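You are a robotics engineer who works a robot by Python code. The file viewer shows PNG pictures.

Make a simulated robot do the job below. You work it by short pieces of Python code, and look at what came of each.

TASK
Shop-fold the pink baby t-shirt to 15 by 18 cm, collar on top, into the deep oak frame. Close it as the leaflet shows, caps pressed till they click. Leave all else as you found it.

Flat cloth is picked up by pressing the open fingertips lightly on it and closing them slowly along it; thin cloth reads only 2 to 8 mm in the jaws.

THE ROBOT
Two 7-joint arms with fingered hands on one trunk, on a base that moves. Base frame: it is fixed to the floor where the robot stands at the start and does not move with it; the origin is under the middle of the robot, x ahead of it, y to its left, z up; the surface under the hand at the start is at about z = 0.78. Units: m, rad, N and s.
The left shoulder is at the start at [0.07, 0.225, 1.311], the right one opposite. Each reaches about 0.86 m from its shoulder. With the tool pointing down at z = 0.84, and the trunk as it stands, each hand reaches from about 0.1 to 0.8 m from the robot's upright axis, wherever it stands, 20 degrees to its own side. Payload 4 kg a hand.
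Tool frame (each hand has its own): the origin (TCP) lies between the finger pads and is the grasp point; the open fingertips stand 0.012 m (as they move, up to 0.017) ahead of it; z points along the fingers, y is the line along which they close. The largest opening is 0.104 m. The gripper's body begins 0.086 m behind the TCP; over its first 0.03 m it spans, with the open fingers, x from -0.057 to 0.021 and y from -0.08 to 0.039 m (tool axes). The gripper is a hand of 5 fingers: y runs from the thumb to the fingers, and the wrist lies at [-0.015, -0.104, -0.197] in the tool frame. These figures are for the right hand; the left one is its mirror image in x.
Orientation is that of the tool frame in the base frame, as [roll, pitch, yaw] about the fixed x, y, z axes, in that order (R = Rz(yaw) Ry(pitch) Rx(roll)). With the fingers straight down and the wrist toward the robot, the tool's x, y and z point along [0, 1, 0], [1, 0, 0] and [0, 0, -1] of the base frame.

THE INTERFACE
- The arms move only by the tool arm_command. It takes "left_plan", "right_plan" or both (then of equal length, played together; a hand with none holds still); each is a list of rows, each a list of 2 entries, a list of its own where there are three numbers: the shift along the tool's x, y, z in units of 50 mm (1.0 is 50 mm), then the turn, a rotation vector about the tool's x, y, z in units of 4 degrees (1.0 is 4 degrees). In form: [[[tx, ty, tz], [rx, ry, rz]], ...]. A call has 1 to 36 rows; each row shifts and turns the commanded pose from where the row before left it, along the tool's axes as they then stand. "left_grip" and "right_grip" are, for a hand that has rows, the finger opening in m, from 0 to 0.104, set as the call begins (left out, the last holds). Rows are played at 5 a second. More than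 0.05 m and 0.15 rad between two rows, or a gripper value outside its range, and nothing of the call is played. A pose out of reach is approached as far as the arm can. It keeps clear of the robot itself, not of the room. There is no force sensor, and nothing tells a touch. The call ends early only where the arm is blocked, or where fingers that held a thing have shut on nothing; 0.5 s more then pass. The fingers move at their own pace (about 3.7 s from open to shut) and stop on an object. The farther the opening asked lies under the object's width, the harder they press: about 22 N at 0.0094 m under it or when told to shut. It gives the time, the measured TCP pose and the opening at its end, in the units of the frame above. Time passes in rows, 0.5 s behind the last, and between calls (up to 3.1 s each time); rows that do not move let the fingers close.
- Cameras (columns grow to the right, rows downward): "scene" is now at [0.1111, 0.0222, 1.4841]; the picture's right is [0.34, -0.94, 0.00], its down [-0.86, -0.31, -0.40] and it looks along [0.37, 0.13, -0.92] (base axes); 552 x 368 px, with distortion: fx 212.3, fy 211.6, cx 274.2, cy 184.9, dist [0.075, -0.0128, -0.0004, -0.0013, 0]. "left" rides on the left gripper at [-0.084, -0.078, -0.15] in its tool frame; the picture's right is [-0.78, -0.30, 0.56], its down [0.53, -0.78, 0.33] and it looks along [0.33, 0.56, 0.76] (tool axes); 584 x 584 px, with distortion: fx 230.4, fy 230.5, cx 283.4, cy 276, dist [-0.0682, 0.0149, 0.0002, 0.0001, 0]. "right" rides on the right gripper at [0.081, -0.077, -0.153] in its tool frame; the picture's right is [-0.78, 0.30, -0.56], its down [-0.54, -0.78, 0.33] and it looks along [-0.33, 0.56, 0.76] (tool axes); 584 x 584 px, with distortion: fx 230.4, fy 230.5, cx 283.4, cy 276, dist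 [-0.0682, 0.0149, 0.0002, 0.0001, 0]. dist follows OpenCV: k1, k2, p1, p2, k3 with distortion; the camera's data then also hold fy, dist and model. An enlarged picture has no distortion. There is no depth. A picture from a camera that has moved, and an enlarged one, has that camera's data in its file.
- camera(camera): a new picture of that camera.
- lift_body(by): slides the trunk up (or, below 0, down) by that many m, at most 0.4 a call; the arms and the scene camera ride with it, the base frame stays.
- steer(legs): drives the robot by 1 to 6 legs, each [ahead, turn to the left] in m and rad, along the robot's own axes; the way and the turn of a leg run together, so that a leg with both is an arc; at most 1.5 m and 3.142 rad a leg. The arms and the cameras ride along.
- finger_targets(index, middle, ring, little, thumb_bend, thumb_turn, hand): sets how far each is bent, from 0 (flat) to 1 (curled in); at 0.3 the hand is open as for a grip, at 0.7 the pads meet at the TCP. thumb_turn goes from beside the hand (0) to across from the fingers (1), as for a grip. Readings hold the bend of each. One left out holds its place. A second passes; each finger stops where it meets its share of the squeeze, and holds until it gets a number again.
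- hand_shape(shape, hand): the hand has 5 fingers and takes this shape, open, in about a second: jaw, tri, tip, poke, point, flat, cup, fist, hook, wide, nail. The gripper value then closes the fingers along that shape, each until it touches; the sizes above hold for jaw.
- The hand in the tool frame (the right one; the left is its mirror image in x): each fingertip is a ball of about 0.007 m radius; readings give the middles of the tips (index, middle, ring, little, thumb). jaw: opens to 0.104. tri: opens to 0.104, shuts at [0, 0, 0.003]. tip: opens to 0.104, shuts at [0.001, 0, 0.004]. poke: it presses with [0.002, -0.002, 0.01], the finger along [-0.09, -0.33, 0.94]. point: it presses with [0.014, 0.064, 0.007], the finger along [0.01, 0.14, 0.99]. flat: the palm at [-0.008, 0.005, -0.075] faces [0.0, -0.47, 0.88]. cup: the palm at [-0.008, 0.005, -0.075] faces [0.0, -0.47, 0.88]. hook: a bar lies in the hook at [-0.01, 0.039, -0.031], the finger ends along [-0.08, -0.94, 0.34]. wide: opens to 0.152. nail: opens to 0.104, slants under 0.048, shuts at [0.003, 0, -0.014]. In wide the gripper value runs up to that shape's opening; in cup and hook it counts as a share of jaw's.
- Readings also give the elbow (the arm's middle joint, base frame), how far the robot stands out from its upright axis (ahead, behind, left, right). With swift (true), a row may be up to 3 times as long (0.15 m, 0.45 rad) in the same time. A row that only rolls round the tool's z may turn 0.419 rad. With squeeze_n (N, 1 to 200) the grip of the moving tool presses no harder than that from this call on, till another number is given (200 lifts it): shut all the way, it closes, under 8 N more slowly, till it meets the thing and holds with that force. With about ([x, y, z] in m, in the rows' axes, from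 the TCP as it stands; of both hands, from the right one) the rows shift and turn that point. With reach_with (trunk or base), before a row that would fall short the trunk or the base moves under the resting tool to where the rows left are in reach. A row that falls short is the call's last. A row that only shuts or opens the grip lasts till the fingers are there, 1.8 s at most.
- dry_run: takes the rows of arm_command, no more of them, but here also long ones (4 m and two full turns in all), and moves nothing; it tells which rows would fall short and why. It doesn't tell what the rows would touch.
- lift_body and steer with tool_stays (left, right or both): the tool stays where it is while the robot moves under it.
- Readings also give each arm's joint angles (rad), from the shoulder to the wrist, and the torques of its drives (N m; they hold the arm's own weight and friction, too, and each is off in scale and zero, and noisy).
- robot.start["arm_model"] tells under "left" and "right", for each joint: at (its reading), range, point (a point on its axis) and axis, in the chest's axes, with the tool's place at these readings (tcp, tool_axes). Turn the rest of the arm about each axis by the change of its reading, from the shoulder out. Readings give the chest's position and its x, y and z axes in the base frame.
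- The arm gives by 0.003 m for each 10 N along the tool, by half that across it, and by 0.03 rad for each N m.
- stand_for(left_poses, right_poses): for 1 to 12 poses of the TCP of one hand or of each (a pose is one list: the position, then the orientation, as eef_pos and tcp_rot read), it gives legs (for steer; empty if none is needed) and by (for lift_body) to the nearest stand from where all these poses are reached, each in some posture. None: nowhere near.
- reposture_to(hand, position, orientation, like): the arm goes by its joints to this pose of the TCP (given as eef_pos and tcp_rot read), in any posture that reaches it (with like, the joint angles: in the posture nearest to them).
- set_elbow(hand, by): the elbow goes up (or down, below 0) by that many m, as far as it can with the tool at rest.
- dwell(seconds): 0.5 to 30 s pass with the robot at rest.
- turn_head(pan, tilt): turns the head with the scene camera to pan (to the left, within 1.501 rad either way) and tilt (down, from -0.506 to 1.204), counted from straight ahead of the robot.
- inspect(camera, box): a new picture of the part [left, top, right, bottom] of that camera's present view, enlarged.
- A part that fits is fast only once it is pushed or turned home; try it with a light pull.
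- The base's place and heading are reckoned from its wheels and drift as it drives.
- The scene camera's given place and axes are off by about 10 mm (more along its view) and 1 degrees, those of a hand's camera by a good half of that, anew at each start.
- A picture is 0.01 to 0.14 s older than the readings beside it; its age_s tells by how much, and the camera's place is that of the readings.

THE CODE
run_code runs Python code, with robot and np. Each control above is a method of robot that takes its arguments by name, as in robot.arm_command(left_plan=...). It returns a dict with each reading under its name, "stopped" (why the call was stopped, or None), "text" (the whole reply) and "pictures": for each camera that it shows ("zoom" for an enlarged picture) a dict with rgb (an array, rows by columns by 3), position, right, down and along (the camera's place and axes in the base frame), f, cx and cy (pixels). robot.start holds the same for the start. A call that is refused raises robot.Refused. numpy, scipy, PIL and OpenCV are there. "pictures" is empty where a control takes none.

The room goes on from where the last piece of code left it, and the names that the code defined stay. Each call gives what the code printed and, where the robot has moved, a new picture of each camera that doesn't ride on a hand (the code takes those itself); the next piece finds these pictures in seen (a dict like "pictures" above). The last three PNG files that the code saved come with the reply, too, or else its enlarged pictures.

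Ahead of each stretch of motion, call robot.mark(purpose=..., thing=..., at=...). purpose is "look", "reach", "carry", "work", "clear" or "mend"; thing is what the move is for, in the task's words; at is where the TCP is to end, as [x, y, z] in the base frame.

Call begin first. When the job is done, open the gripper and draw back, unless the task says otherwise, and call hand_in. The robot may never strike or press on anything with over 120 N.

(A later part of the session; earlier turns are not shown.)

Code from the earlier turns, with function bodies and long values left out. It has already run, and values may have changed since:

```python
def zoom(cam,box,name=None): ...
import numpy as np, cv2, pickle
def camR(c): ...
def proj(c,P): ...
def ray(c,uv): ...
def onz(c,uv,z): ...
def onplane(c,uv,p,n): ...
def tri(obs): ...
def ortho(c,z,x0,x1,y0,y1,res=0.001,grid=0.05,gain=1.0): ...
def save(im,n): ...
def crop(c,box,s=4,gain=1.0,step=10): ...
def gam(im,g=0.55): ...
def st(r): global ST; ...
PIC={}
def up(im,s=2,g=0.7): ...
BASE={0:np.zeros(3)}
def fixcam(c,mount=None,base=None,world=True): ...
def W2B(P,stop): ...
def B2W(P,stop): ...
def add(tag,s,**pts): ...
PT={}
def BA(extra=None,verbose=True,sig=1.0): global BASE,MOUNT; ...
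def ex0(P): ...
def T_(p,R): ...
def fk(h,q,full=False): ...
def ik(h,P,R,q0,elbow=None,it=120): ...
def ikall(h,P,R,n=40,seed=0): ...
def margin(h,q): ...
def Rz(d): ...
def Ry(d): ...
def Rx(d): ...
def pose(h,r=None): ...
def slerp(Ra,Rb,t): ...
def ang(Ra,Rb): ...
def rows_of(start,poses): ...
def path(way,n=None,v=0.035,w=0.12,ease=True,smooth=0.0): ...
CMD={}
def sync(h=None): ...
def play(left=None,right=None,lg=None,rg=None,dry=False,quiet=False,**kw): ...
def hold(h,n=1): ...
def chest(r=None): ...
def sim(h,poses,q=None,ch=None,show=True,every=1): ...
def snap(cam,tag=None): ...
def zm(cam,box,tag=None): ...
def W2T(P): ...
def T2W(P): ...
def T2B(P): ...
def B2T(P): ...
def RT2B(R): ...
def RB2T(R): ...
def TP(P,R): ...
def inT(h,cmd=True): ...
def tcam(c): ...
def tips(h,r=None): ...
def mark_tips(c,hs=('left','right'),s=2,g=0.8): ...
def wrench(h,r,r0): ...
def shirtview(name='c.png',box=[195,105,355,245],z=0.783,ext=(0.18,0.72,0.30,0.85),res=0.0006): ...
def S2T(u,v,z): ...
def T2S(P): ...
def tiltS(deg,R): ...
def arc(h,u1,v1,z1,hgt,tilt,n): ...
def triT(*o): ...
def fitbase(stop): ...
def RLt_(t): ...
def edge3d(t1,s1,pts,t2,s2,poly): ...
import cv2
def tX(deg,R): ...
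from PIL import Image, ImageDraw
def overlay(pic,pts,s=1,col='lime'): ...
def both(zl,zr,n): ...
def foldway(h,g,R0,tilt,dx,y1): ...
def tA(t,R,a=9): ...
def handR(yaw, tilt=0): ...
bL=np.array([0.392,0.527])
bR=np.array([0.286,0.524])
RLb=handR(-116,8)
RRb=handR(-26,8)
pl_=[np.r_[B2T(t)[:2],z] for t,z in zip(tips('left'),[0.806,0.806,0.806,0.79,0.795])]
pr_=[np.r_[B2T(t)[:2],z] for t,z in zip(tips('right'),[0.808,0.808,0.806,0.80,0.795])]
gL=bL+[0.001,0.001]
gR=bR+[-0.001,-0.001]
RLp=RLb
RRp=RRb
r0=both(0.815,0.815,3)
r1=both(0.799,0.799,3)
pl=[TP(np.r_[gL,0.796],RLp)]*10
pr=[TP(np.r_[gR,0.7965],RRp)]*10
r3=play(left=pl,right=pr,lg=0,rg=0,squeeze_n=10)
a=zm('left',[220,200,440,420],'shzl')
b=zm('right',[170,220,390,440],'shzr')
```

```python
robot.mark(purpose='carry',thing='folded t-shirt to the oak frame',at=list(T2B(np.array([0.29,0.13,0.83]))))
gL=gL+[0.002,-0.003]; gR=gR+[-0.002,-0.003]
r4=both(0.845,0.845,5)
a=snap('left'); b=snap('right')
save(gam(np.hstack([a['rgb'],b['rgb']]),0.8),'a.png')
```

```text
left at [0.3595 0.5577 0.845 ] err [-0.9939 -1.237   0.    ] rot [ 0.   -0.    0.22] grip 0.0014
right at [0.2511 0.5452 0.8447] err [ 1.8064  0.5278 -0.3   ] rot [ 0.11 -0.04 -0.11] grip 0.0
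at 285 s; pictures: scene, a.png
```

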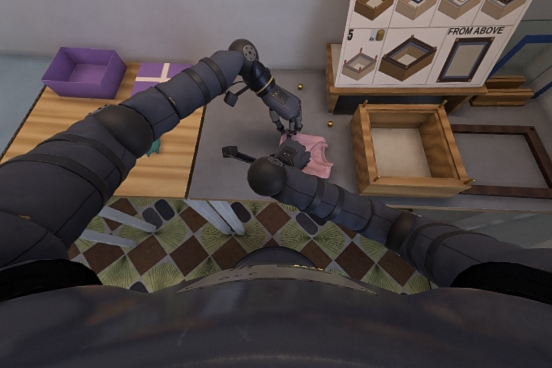

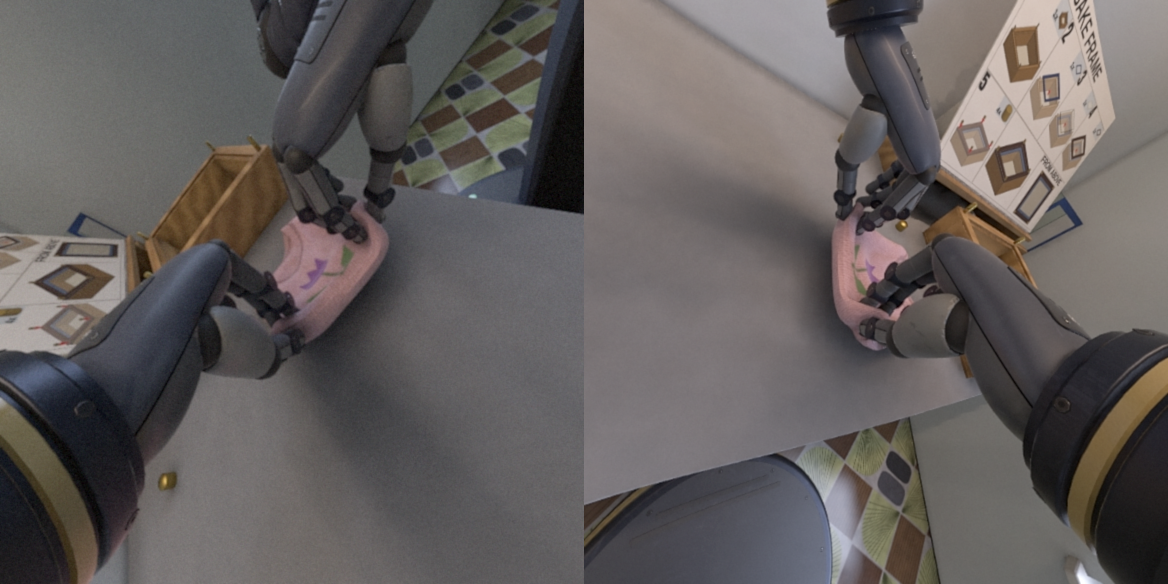

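```python
PLc,RLc=inT('left'); PRc,RRc=inT('right'); C0=(PLc+PRc)/2; half=(PLc-PRc)/2; print(C0,half,np.linalg.norm(half)*2,np.degrees(np.arctan2(half[1],half[0])))
a0=np.degrees(np.arctan2(half[1],half[0])); hs=np.linalg.norm(half)
def pair(C,al,tilt=8,hs_=None,pitch=0):
    h=(hs_ or hs)*np.array([np.cos(np.radians(al)),np.sin(np.radians(al)),0]); d=al-a0
    Rp=Rz(al-90)@Ry(pitch)@Rz(90-al)
    return TP(np.array(C)+h,Rp@handR(-116+d,tilt)),TP(np.array(C)-h,Rp@handR(-26+d,tilt))
def pairpath(keys,n):
    K=np.array(keys,float); s=np.r_[0,np.cumsum(np.linalg.norm(np.diff(K[:,:3],axis=0),axis=1)+np.abs(np.diff(K[:,3]))*0.004)]; s/=s[-1]
    L=[];R=[]
    for i in range(1,n+1):
        t=i/n; t=0.5*t+0.5*(3*t*t-2*t**3); k=[np.interp(t,s,K[:,j]) for j in range(K.shape[1])]
        l,r_=pair(k[:3],k[3],*k[4:]); L.append(l); R.append(r_)
    return L,R
cp,cR=chest(); ch2=(cp+[0,0,0.13],cR)
L,R=pairpath([(C0[0],C0[1],0.975,a0),(0.33,0.52,1.03,20),(0.28,0.54,1.10,90)],18)
ql=sim('left',L,ch=ch2,every=6); qr=sim('right',R,ch=ch2,every=6)
# at the new stand
def chest_at(x,y,hd,z):
    return (T2B(np.array([x,y,z])),RT2B(Rz(hd))@ (Rz(-np.degrees(np.arctan2(cR[1,0],cR[0,0])))@cR))
print(cR.round(3), np.degrees(np.arctan2(RB2T(cR)[1,0],RB2T(cR)[0,0])))
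ch3=chest_at(-0.03,0.27,0,1.35)
L2,R2=pairpath([(0.37,0.27,1.10,90),(0.445,0.181,1.09,90),(0.445,0.181,0.95,90),(0.29,0.181,0.825,90)],16)
sim('left',L2,q=ql[-1],ch=ch3,every=5); sim('right',R2,q=qr[-1],ch=ch3,every=5);
```

```text
[0.339  0.5225 0.845 ] [0.056  0.0025 0.    ] 0.11211155159036917 2.5561500785782263
0 e0.000 [ 1.03  0.23 -1.17  1.07  1.76 -1.32 -1.39] elb [0.157 0.849 1.189] wr [0.416 0.679 1.163]
6 e0.000 [ 1.    0.51 -1.16  1.61  1.57 -1.05 -0.72] elb [0.118 0.935 1.196] wr [0.335 0.715 1.221]
12 e0.000 [ 0.9   0.74 -1.14  2.19  0.83 -1.07  0.43] elb [0.064 0.992 1.198] wr [0.197 0.717 1.259]
17 e0.000 [ 0.84  0.67 -1.13  2.42  0.5  -1.48  0.92] elb [0.068 0.974 1.177] wr [0.126 0.687 1.281]
0 e0.000 [ 0.37  0.18 -1.12  2.04 -0.41 -1.99  1.36] elb [0.063 0.288 1.048] wr [0.12  0.571 1.163]
6 e0.000 [ 0.44  0.4  -1.05  2.35 -0.12 -1.84  1.06] elb [0.085 0.218 1.073] wr [0.114 0.489 1.221]
12 e0.000 [ 0.56  0.74 -0.88  2.43  0.55 -1.34  0.6 ] elb [0.103 0.122 1.142] wr [0.161 0.404 1.259]
17 e0.000 [ 0.7   0.82 -0.86  2.32  1.02 -1.16  0.17] elb [0.121 0.103 1.179] wr [0.21  0.383 1.281]
[[ 0.994 -0.112  0.   ]
 [ 0.112  0.994  0.   ]
 [-0.     0.     1.   ]] 1.693924767328991
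0 e0.000 [ 0.84  0.65 -1.13  2.41  0.48 -1.5   0.95] elb [0.202 0.702 1.174] wr [0.25  0.413 1.279]
5 e0.000 [ 0.86  0.41 -1.22  2.04  0.37 -1.37  0.9 ] elb [0.238 0.632 1.152] wr [0.32  0.343 1.23 ]
10 e0.000 [ 0.57  0.43 -1.39  1.91 -0.02 -1.12  1.03] elb [0.167 0.633 1.092] wr [0.262 0.338 1.084]
15 e0.000 [ 0.33  0.44 -1.5   1.86 -0.36 -1.07  1.19] elb [0.099 0.628 1.059] wr [0.166 0.33  1.006]
0 e0.000 [ 0.71  0.82 -0.86  2.29  1.06 -1.14  0.12] elb [ 0.229 -0.166  1.18 ] wr [0.334 0.109 1.279]
5 e0.000 [ 0.65  0.94 -0.82  2.01  1.3  -0.96 -0.29] elb [ 0.203 -0.195  1.193] wr [0.404 0.039 1.23 ]
10 e0.000 [ 0.34  0.92 -0.92  1.92  1.12 -0.64 -0.42] elb [ 0.149 -0.195  1.154] wr [0.346 0.034 1.084]
15 e0.000 [ 0.05  0.94 -0.96  1.92  0.87 -0.41 -0.38] elb [ 0.089 -0.203  1.142] wr [0.25  0.026 1.006]
at 285 s; pictures: none, as the robot has not moved
```

```python
r=robot.lift_body(by=0.13); st(r); print(r['stopped'])
for h in ['left','right']:
    CMD[h]=(CMD[h][0]+[0,0,0.13],CMD[h][1]); print(inT(h)[0],inT(h,False)[0])
sync()
L,R=pairpath([(C0[0],C0[1],0.975,a0),(0.335,0.52,1.025,25),(0.30,0.545,1.10,91.7)],18)
print(np.round(B2T(L[0][0])-inT('left')[0],4))
r=play(left=L,right=R)
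a=snap('left'); b=snap('right')
save(gam(np.hstack([a['rgb'],b['rgb']]),0.8),'a.png')
```

```text
None
[0.395 0.525 0.975] [0.3939 0.5229 0.9746]
[0.283 0.52  0.975] [0.285  0.5202 0.9739]
[0.0004 0.0043 0.0061]
left at [0.2587 0.628  1.1007] err [0.8376 1.3044 0.7   ] rot [-0.15 -0.37 -0.29] grip 0.0012
right at [0.2685 0.5159 1.1004] err [-1.9641  0.6054  0.4   ] rot [0.06 0.16 0.12] grip 0.0
at 292 s; pictures: scene, a.png
```

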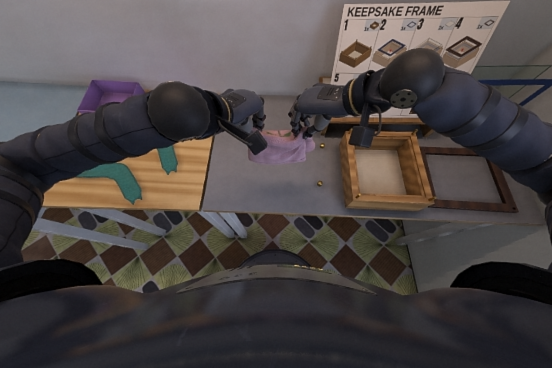

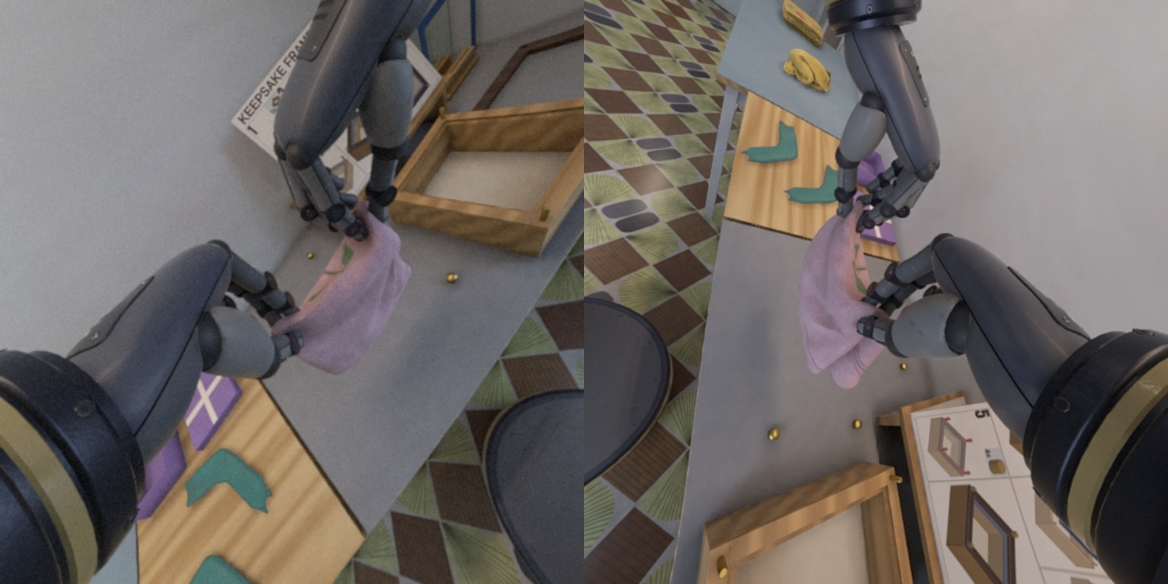

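```python
a=zm('left',[240,180,450,390],'hgl'); b=zm('right',[160,190,370,400],'hgr'); c=zm('scene',[235,105,335,175],'hgs')
save(gam(np.hstack([a['rgb'],b['rgb']]),0.8),'a.png'); save(gam(cv2.resize(c['rgb'],None,fx=2,fy=2),0.8),'b.png')
```

```text
at 292 s; pictures: a.png, b.png
```

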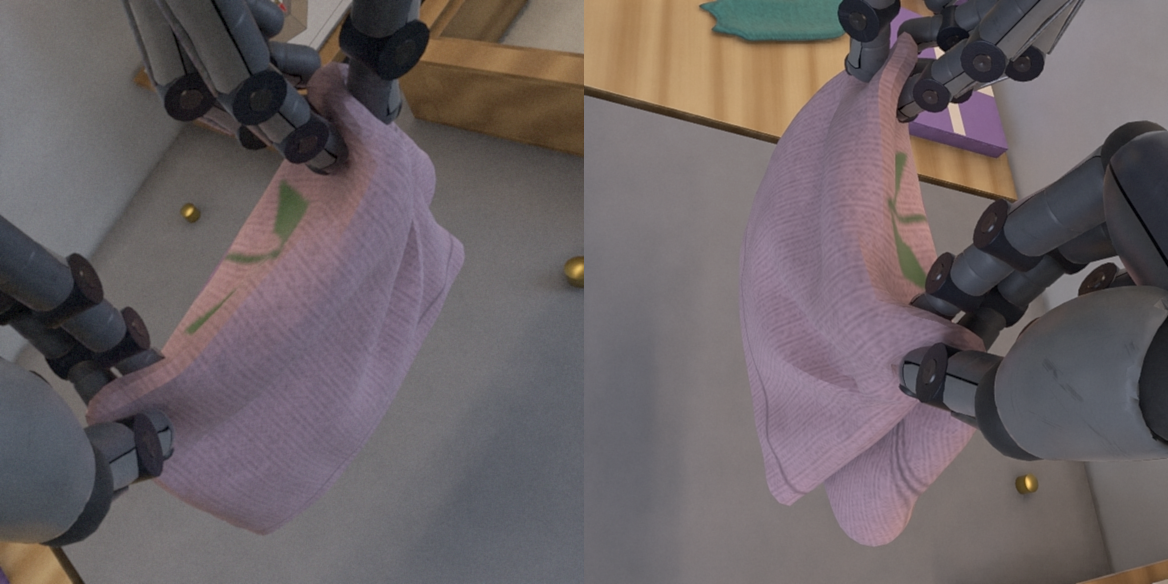

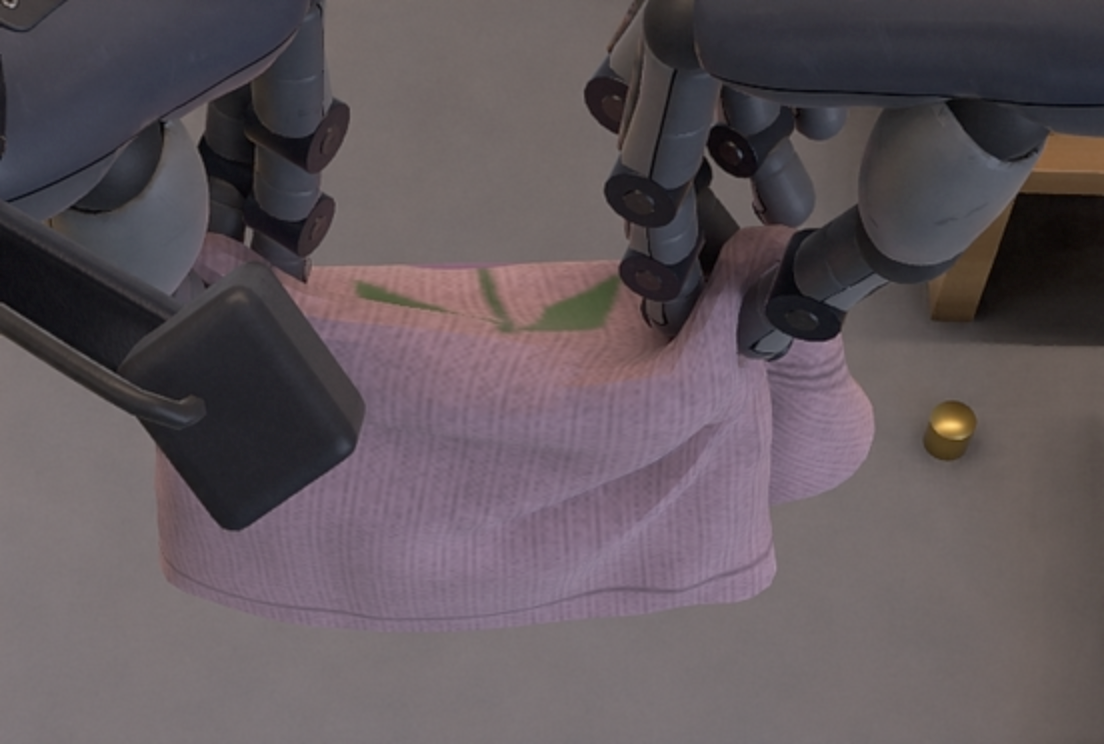

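```python
print('hem right',triT(('hgs',2,(774,585)),('hgr',1,(785-584,502)),('hgl',1,(464,255))))
print('hem left',triT(('hgs',2,(165,578)),('hgl',1,(265,532))))
print('bulge',triT(('hgs',2,(872,440)),('hgr',1,(878-584,543))))
print('tulip base',triT(('hgs',2,(508,328)),('hgr',1,(890-584,202)),('hgl',1,(275,251))))
print(inT('left')[0],inT('right')[0])
def simlegs(p,legs):
    x,y,h=p
    for a,t in legs:
        if abs(t)<1e-6: x+=a*np.cos(h); y+=a*np.sin(h)
        else: x+=a/t*(np.sin(h+t)-np.sin(h)); y-=a/t*(np.cos(h+t)-np.cos(h))
        h+=t
    return x,y,h
cp,cR=chest(); cT=B2T(cp); hT=np.arctan2(RB2T(cR)[1,0],RB2T(cR)[0,0]); print(cT,hT)
print({k:v for k,v in ST.items() if 'base' in k.lower()})
legs=[[0.05,-1.34],[0.205,0],[0.05,1.34-hT]]
print(simlegs((cT[0],cT[1],hT),legs))
```

```text
hem right (array([0.3149, 0.4655, 0.9512]), [0.0029, 0.0031, 0.0035])
hem left (array([0.3143, 0.6326, 0.9459]), [0.001, 0.001])
bulge (array([0.3348, 0.4426, 0.9979]), [0.0017, 0.0017])
tulip base (array([0.2893, 0.5403, 1.1019]), [0.0008, 0.0003, 0.0008])
[0.2983 0.601  1.1   ] [0.3017 0.489  1.1   ]
[-0.1275  0.5399  1.3502] 0.029564564470969765
{}
(np.float64(-0.000654135912557488), np.float64(0.28579722302265065), np.float64(0.0))
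at 292 s; pictures: none, as the robot has not moved
```

```python
legs=[[0.04,-1.42],[0.222,0],[0.04,1.42-hT]]
print(simlegs((cT[0],cT[1],hT),legs))
r=robot.steer(legs=legs); st(r); print(r['stopped']); print(r['text'][:600])
STOP=3; BASE[3]=BASE[2].copy(); sync()
print(B2T(chest()[0]),inT('left')[0],inT('right')[0])
```

```text
(np.float64(-0.03078583844258927), np.float64(0.2748026737076418), np.float64(0.0))
None
time_s: 300.9
left_eef_pos: [0.3821, 0.3635, 1.1013]
left_tcp_rot: [2.997, -0.002, 1.166]
left_gripper_width: 0.0012
left_shape: jaw
left_bend: [0.66, 0.68, 0.71, 0.72, 0.69, 1.0]
left_fingertips: [[-0.0062, 0.0108, 0.0049], [0.0106, 0.0094, 0.0042], [0.0283, 0.0015, -0.0004], [0.0427, 0.0031, -0.0118], [-0.0002, -0.009, 0.003]]
left_joint angles: [0.862, 0.674, -1.114, 2.372, 0.515, -1.454, 0.918]
left_joint torques: [11.07, 2.28, 5.29, 2.07, -0.8, 0.02, -0.19]
left_elbow: [0.2, 0.715, 1.182]
right_eef_pos: [0.3902, 0.2513, 1.1005]
right_tcp_rot: [2.998, -0.002, 2.737]
right_gripper_width: 0.
[-0.0279  0.2746  1.3503] [0.4003 0.3284 1.1013] [0.3991 0.216  1.1005]
at 301 s; pictures: scene
```

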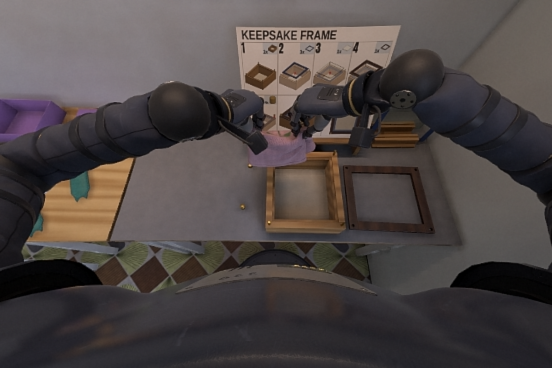

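```python
c=zm('scene',[255,145,355,240],'s3box'); d=zm('scene',[335,155,445,240],'s3frame')
def showpts(tag,names,s=2):
    c=PIC[tag]; cam=fixcam(c); im=Image.fromarray(gam(cv2.resize(c['rgb'],None,fx=s,fy=s),0.8)); dr=ImageDraw.Draw(im)
    for n in names:
        u,v=proj(tcam(c),W2T(PT[n])); u=(u+0.5)*s-0.5; v=(v+0.5)*s-0.5; dr.ellipse([u-3,v-3,u+3,v+3],outline='lime'); dr.text((u+5,v),n,fill='lime'); print(n,round(u),round(v))
    return np.array(im)
save(showpts('s3box',['pinFR','pinNL','pinNR','rebNL','rebNR','rebFR','boxNR','boxFR','floorFR']),'a.png')
save(showpts('s3frame',['holeFL','holeFR','holeNL','holeNR']),'b.png')
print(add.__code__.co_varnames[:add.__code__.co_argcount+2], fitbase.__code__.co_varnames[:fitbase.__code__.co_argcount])
```

```text
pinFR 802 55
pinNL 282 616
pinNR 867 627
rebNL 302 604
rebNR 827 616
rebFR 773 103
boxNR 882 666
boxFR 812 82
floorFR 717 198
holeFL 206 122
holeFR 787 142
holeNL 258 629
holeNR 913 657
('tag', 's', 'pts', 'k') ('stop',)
at 303 s; pictures: a.png, b.png
```

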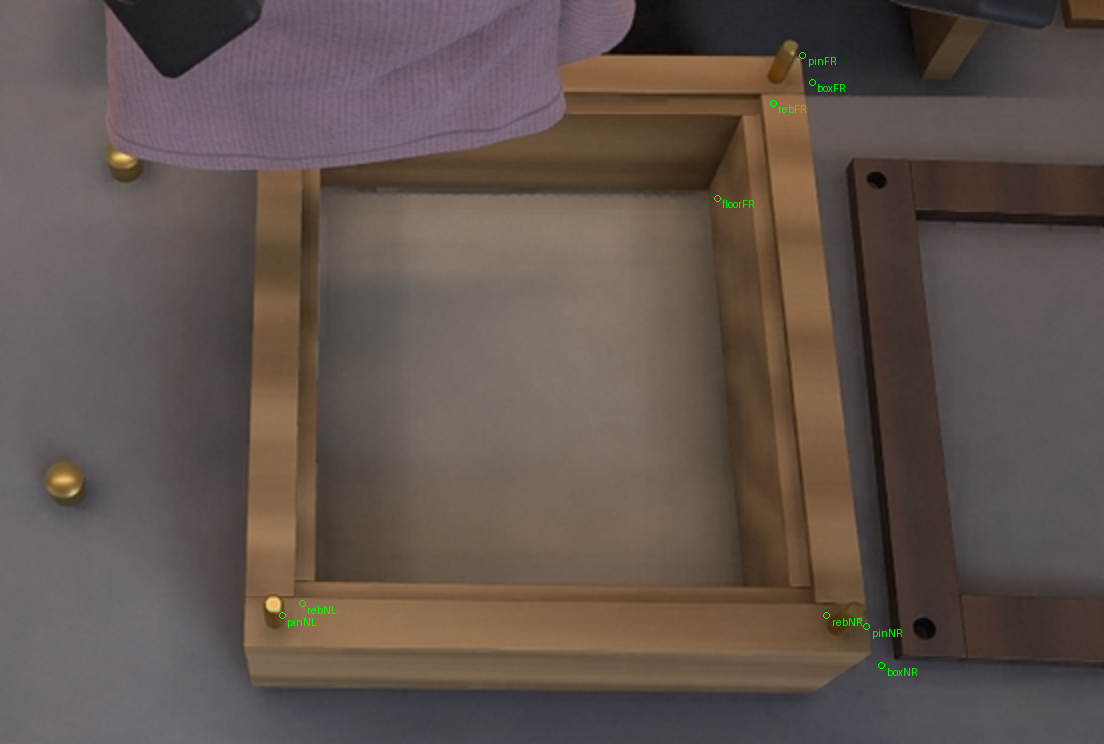

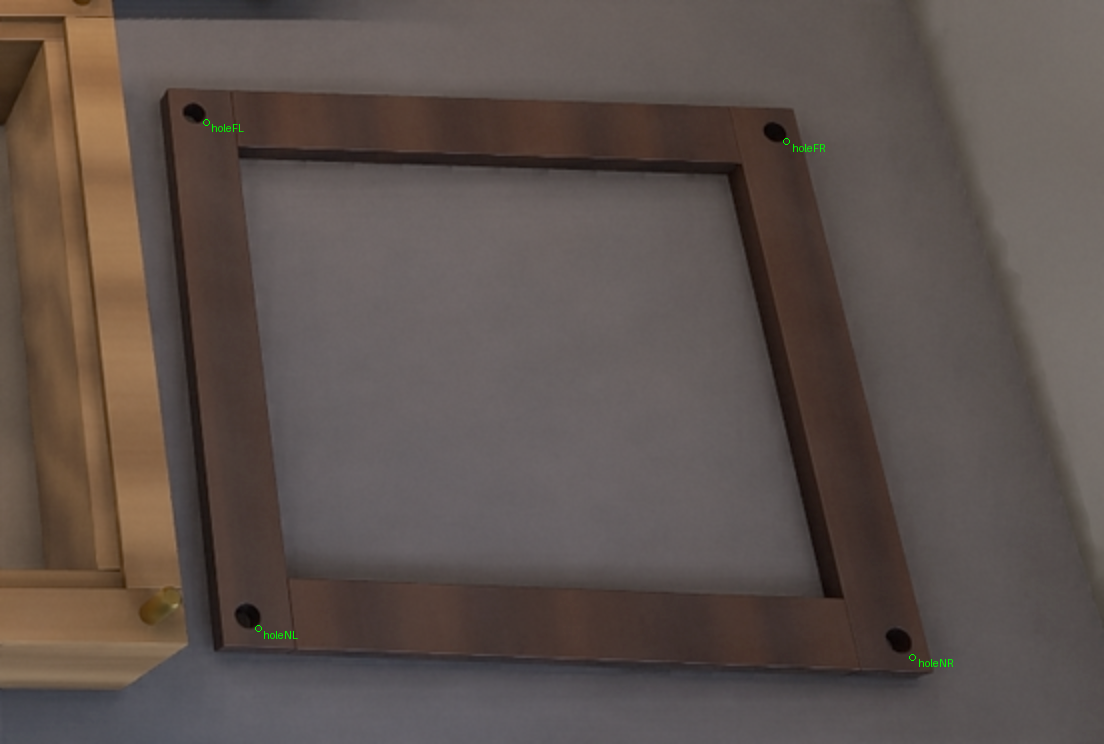

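```python
add('s3box',2,pinFR=(790,47),pinNL=(273,604),pinNR=(854,611),rebNL=(295,596),rebNR=(814,603),rebFR=(762,95),floorFR=(710,190),boxNR=(869,653))
add('s3frame',2,holeFL=(194,113),holeFR=(774,132),holeNL=(247,616),holeNR=(898,640))
print(fitbase(3)); print(BASE[3])
_=showpts('s3box',['pinFR','pinNL','pinNR','rebNL','rebNR','rebFR','boxNR','floorFR']); _=showpts('s3frame',['holeFL','holeFR','holeNL','holeNR'])
print(B2T(chest()[0]),inT('left')[0],inT('right')[0], np.degrees(np.arctan2(RB2T(chest()[1])[1,0],RB2T(chest()[1])[0,0])))
for n in ['pinFL','pinFR','pinNL','pinNR','rebFL','rebFR','rebNL','rebNR','inFL','inFR','inNL','floorFL','floorFR','floorNL']: print(n,W2T(PT[n]).round(4))
```

```text
base [-0.0151 -0.0064 -0.011 ] rms 0.7581088012741342
None
[-0.0151 -0.0064 -0.011 ]
pinFR 791 46
pinNL 272 605
pinNR 855 614
rebNL 293 593
rebNR 816 604
rebFR 762 94
boxNR 870 653
floorFR 707 190
holeFL 194 112
holeFR 773 130
holeNL 246 616
holeNR 899 642
[-0.0321  0.2715  1.3503] [0.3963 0.3242 1.1013] [0.3948 0.2117 1.1005] 0.40119373817413956
pinFL [0.4849 0.2911 0.886 ]
pinFR [0.4851 0.0715 0.8849]
pinNL [0.2359 0.2912 0.885 ]
pinNR [0.2353 0.0721 0.8847]
rebFL [0.4758 0.2829 0.8609]
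rebFR [0.4755 0.0791 0.8604]
rebNL [0.2461 0.284  0.8619]
rebNR [0.245  0.0792 0.8603]
inFL [0.4678 0.2756 0.8555]
inFR [0.4687 0.0861 0.8535]
inNL [0.254  0.2761 0.8569]
floorFL [0.4665 0.2746 0.7865]
floorFR [0.4656 0.0888 0.7869]
floorNL [0.2545 0.2748 0.7886]
at 303 s; pictures: none, as the robot has not moved
```

```python
Cn=(inT('left')[0]+inT('right')[0])/2; hv=inT('left')[0]-inT('right')[0]; aln=np.degrees(np.arctan2(hv[1],hv[0])); print(Cn,aln)
L,R=pairpath([(Cn[0],Cn[1],Cn[2],aln),(0.412,0.195,1.09,90),(0.415,0.187,1.05,90)],8)
r=play(left=L,right=R)
a=snap('left','bx_l'); b=snap('right','bx_r'); c=zm('scene',[255,110,375,240],'bx_s')
save(gam(np.hstack([a['rgb'],b['rgb']]),0.8),'a.png'); save(gam(cv2.resize(c['rgb'],None,fx=2,fy=2),0.8),'b.png')
```

```text
[0.3955 0.2679 1.1009] 89.21713767514144
left at [0.4081 0.2833 1.0499] err [ 0.4343 -0.9951 -0.1   ] rot [ 0.06 -0.15 -0.06] grip 0.001
right at [0.417  0.1721 1.05  ] err [-0.2654 -0.4953  0.    ] rot [-0.15 -0.06 -0.05] grip 0.0
at 305 s; pictures: scene, a.png, b.png
```

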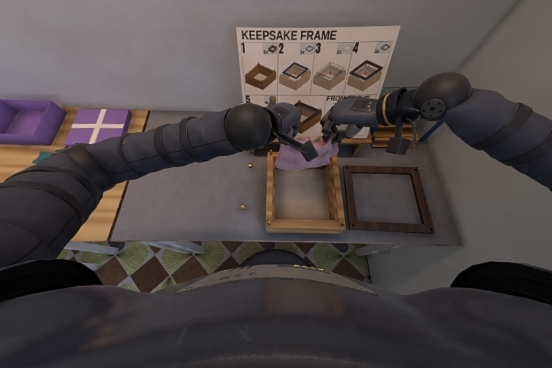

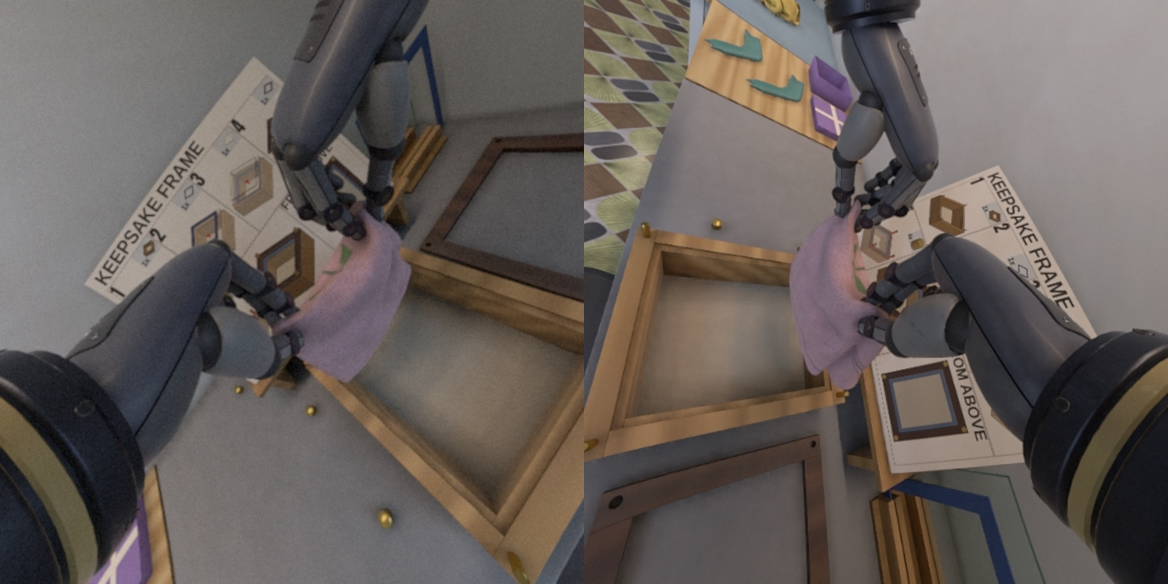

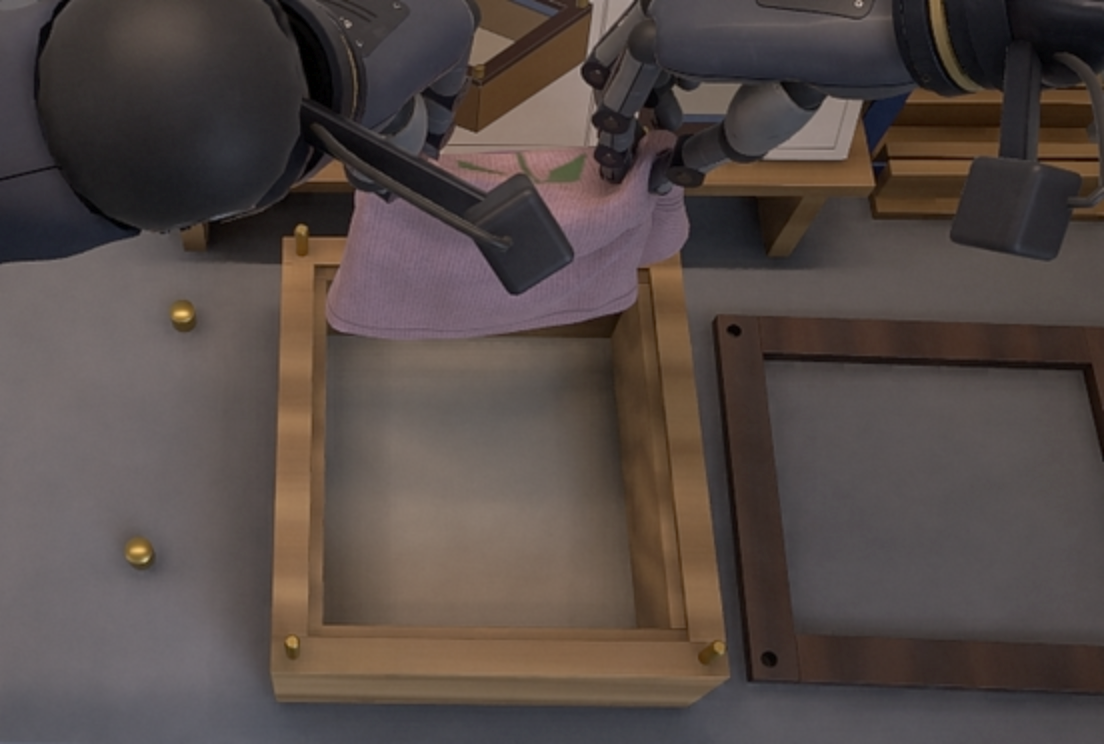

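```python
L,R=pairpath([(0.415,0.187,1.05,90),(0.417,0.183,1.02,90),(0.422,0.182,0.975,90)],6)
r=play(left=L,right=R)
a=zm('left',[220,170,470,420],'bx_l'); b=zm('right',[160,180,410,430],'bx_r'); c=zm('scene',[255,120,365,230],'bx_s')
save(gam(np.hstack([a['rgb'],b['rgb']]),0.8),'a.png'); save(gam(cv2.resize(c['rgb'],None,fx=2,fy=2),0.8),'b.png')
```

```text
left at [0.4156 0.2796 0.9744] err [ 0.5319 -0.3129 -0.6   ] rot [ 0.06 -0.15 -0.12] grip 0.001
right at [0.4243 0.1684 0.9744] err [-0.3678  0.1869 -0.6   ] rot [-0.11  0.05 -0.05] grip 0.0
at 307 s; pictures: scene, a.png, b.png
```

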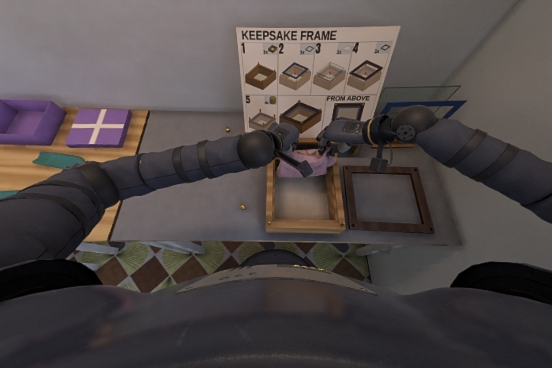

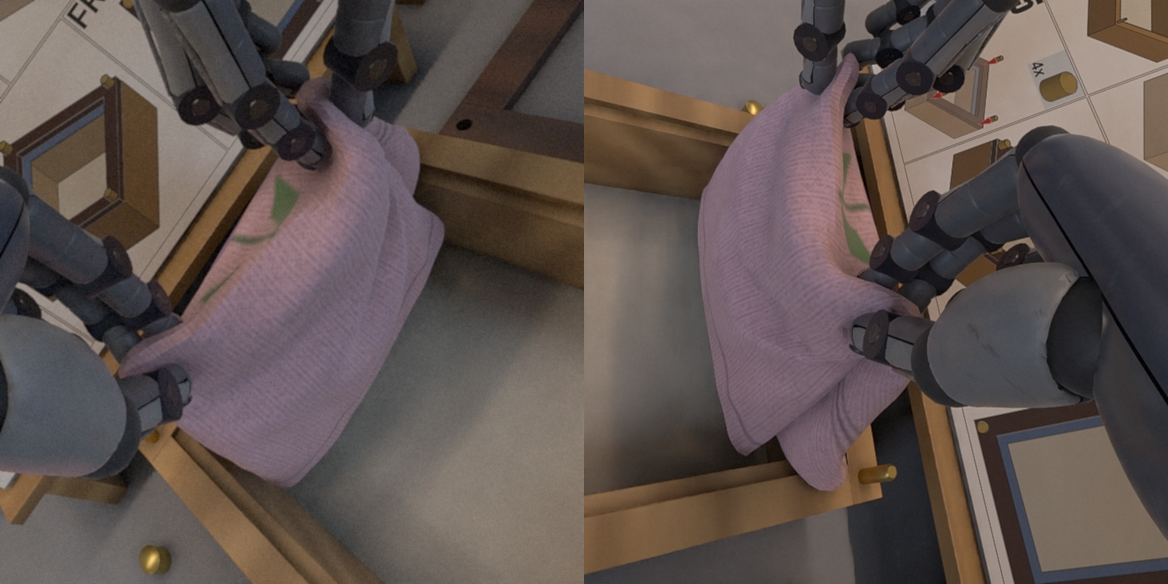

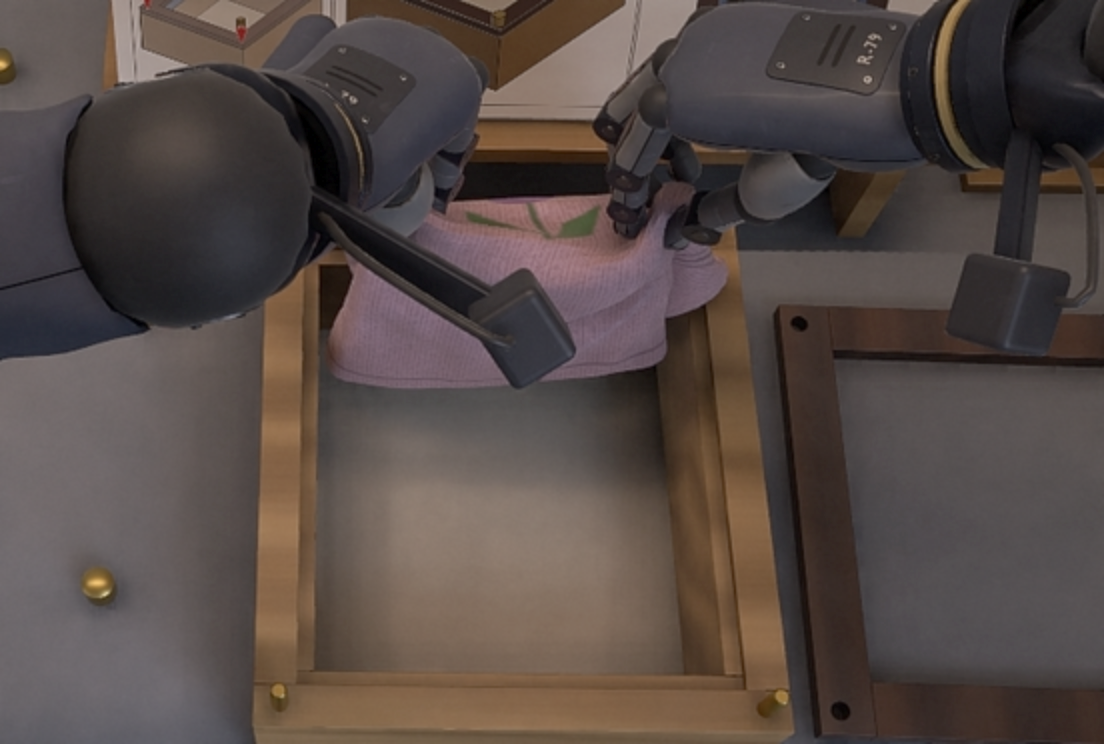

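```python
b=zm('right',[225,305,325,405],'bu_r'); c=zm('scene',[312,140,348,176],'bu_s'); a=zm('left',[350,195,430,275],'bu_l')
print(c['rgb'].shape)
save(gam(np.hstack([b['rgb'],a['rgb']]),0.8),'a.png'); save(gam(cv2.resize(c['rgb'],None,fx=2,fy=2),0.8),'b.png')
```

```text
(372, 552, 3)
at 307 s; pictures: a.png, b.png
```

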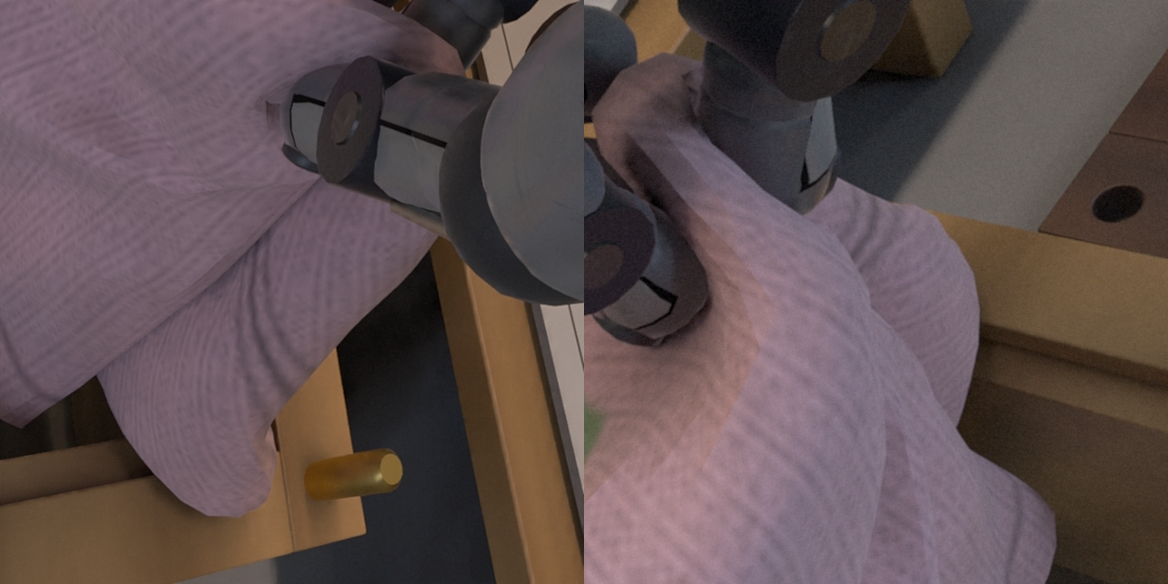

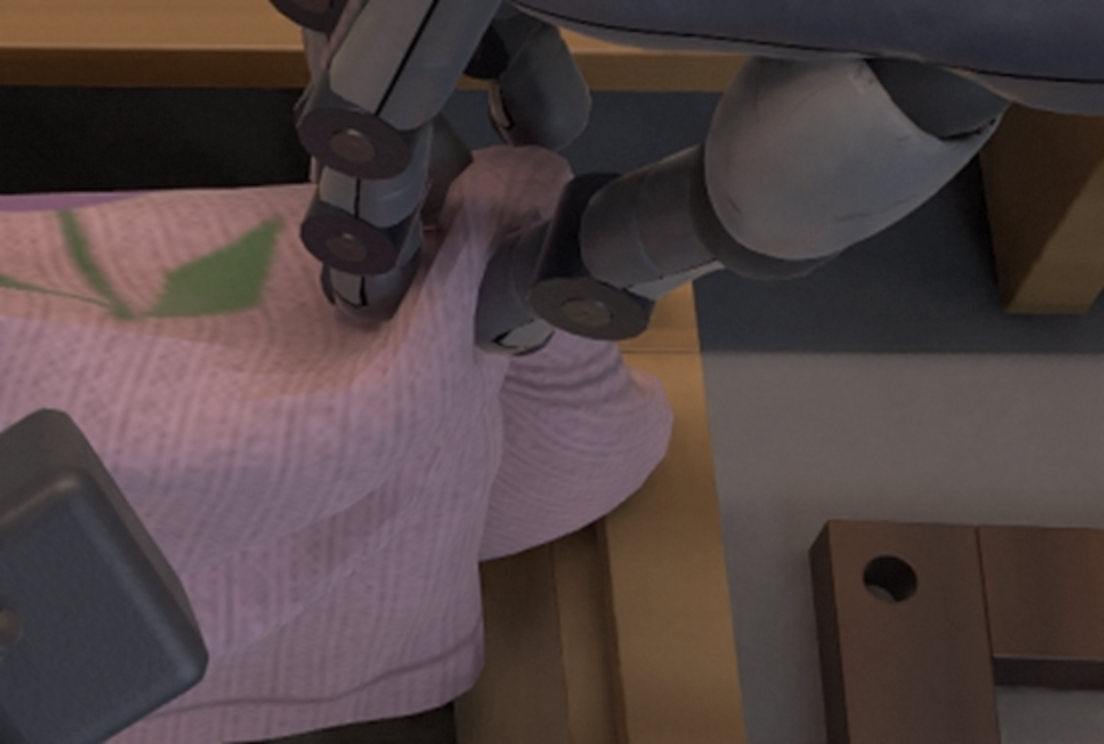

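```python
robot.mark(purpose='mend',thing='sleeve loop of the t-shirt off the rim',at=list(T2B(np.array([0.412,0.147,0.972]))))
L,R=pairpath([(0.422,0.182,0.975,90),(0.415,0.195,1.0,90),(0.410,0.205,1.0,90),(0.410,0.205,0.972,90)],9)
r=play(left=L,right=R)
a=zm('left',[220,170,470,420],'bx_l'); b=zm('right',[160,180,410,430],'bx_r'); c=zm('scene',[255,120,365,230],'bx_s')
save(gam(np.hstack([a['rgb'],b['rgb']]),0.8),'a.png'); save(gam(cv2.resize(c['rgb'],None,fx=2,fy=2),0.8),'b.png')
```

```text
left at [0.4018 0.3011 0.9718] err [ 0.6572 -0.7009 -0.2   ] rot [-0.05 -0.1  -0.06] grip 0.001
right at [0.4111 0.1901 0.9719] err [ 0.3575 -0.0011 -0.1   ] rot [-0.21 -0.04 -0.05] grip 0.0
at 310 s; pictures: scene, a.png, b.png
```

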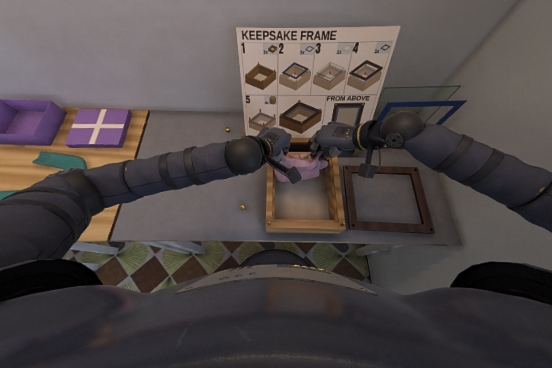

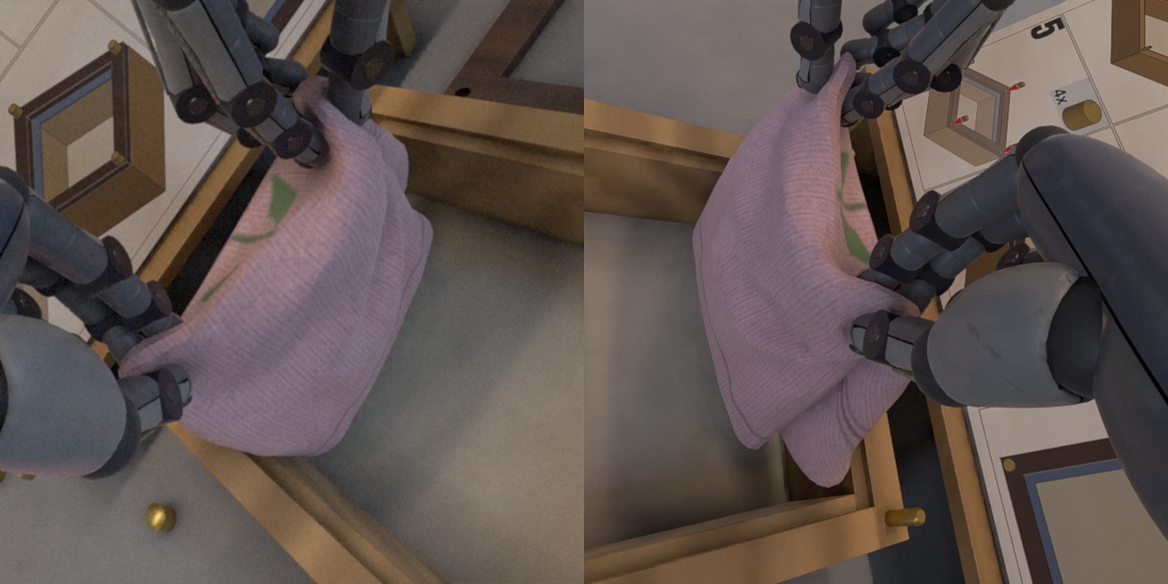

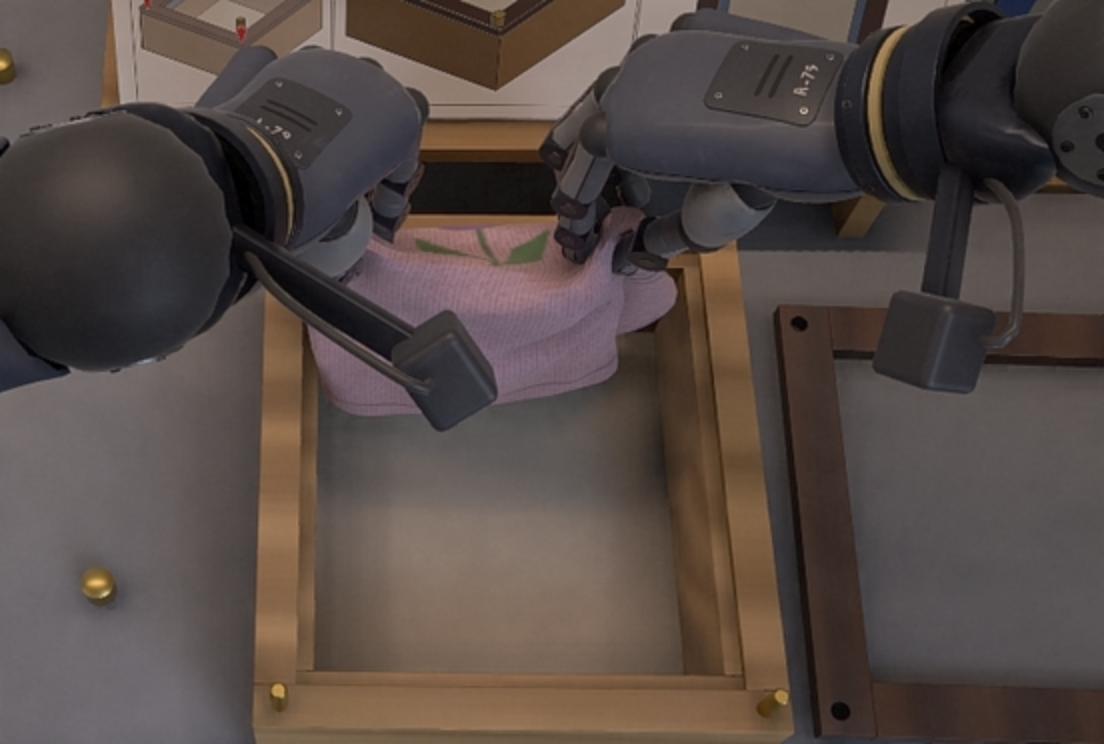

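```python
print('bulge',triT(('bx_s',2,(676,295)),('bx_r',1,(824-584,486))))
print('bulge',triT(('bx_s',2,(676,295)),('bx_r',1,(824-584,486)),('bx_l',1,(408,160))))
print('hem right',triT(('bx_s',2,(614,378)),('bx_r',1,(752-584,447)),('bx_l',1,(431,230))))
```

```text
bulge (array([0.4432, 0.0963, 0.868 ]), [0.0011, 0.0011])
bulge (array([0.4499, 0.0948, 0.8499]), [0.0051, 0.003, 0.0071])
hem right (array([0.4226, 0.1216, 0.8221]), [0.0029, 0.004, 0.0019])
at 310 s; pictures: none, as the robot has not moved
```

```python
robot.mark(purpose='carry',thing='lay the folded t-shirt into the oak frame',at=list(T2B(np.array([0.30,0.13,0.83]))))
L,R=pairpath([(0.410,0.205,0.972,90),(0.432,0.205,0.968,90),(0.430,0.202,0.950,90),(0.426,0.192,0.942,90),(0.420,0.168,0.936,90)],10)
r=play(left=L,right=R)
a=zm('left',[220,170,470,420],'bx_l'); b=zm('right',[160,180,410,430],'bx_r'); c=zm('scene',[255,120,365,230],'bx_s')
save(gam(np.hstack([a['rgb'],b['rgb']]),0.8),'a.png'); save(gam(cv2.resize(c['rgb'],None,fx=2,fy=2),0.8),'b.png')
```

```text
left at [0.4149 0.265  0.9358] err [ 0.6257 -0.793  -0.2   ] rot [ 0.06 -0.15 -0.06] grip 0.001
right at [0.424  0.1538 0.9356] err [ 0.1261 -0.2932 -0.4   ] rot [-0.15 -0.06 -0.05] grip 0.0
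at 312 s; pictures: scene, a.png, b.png
```

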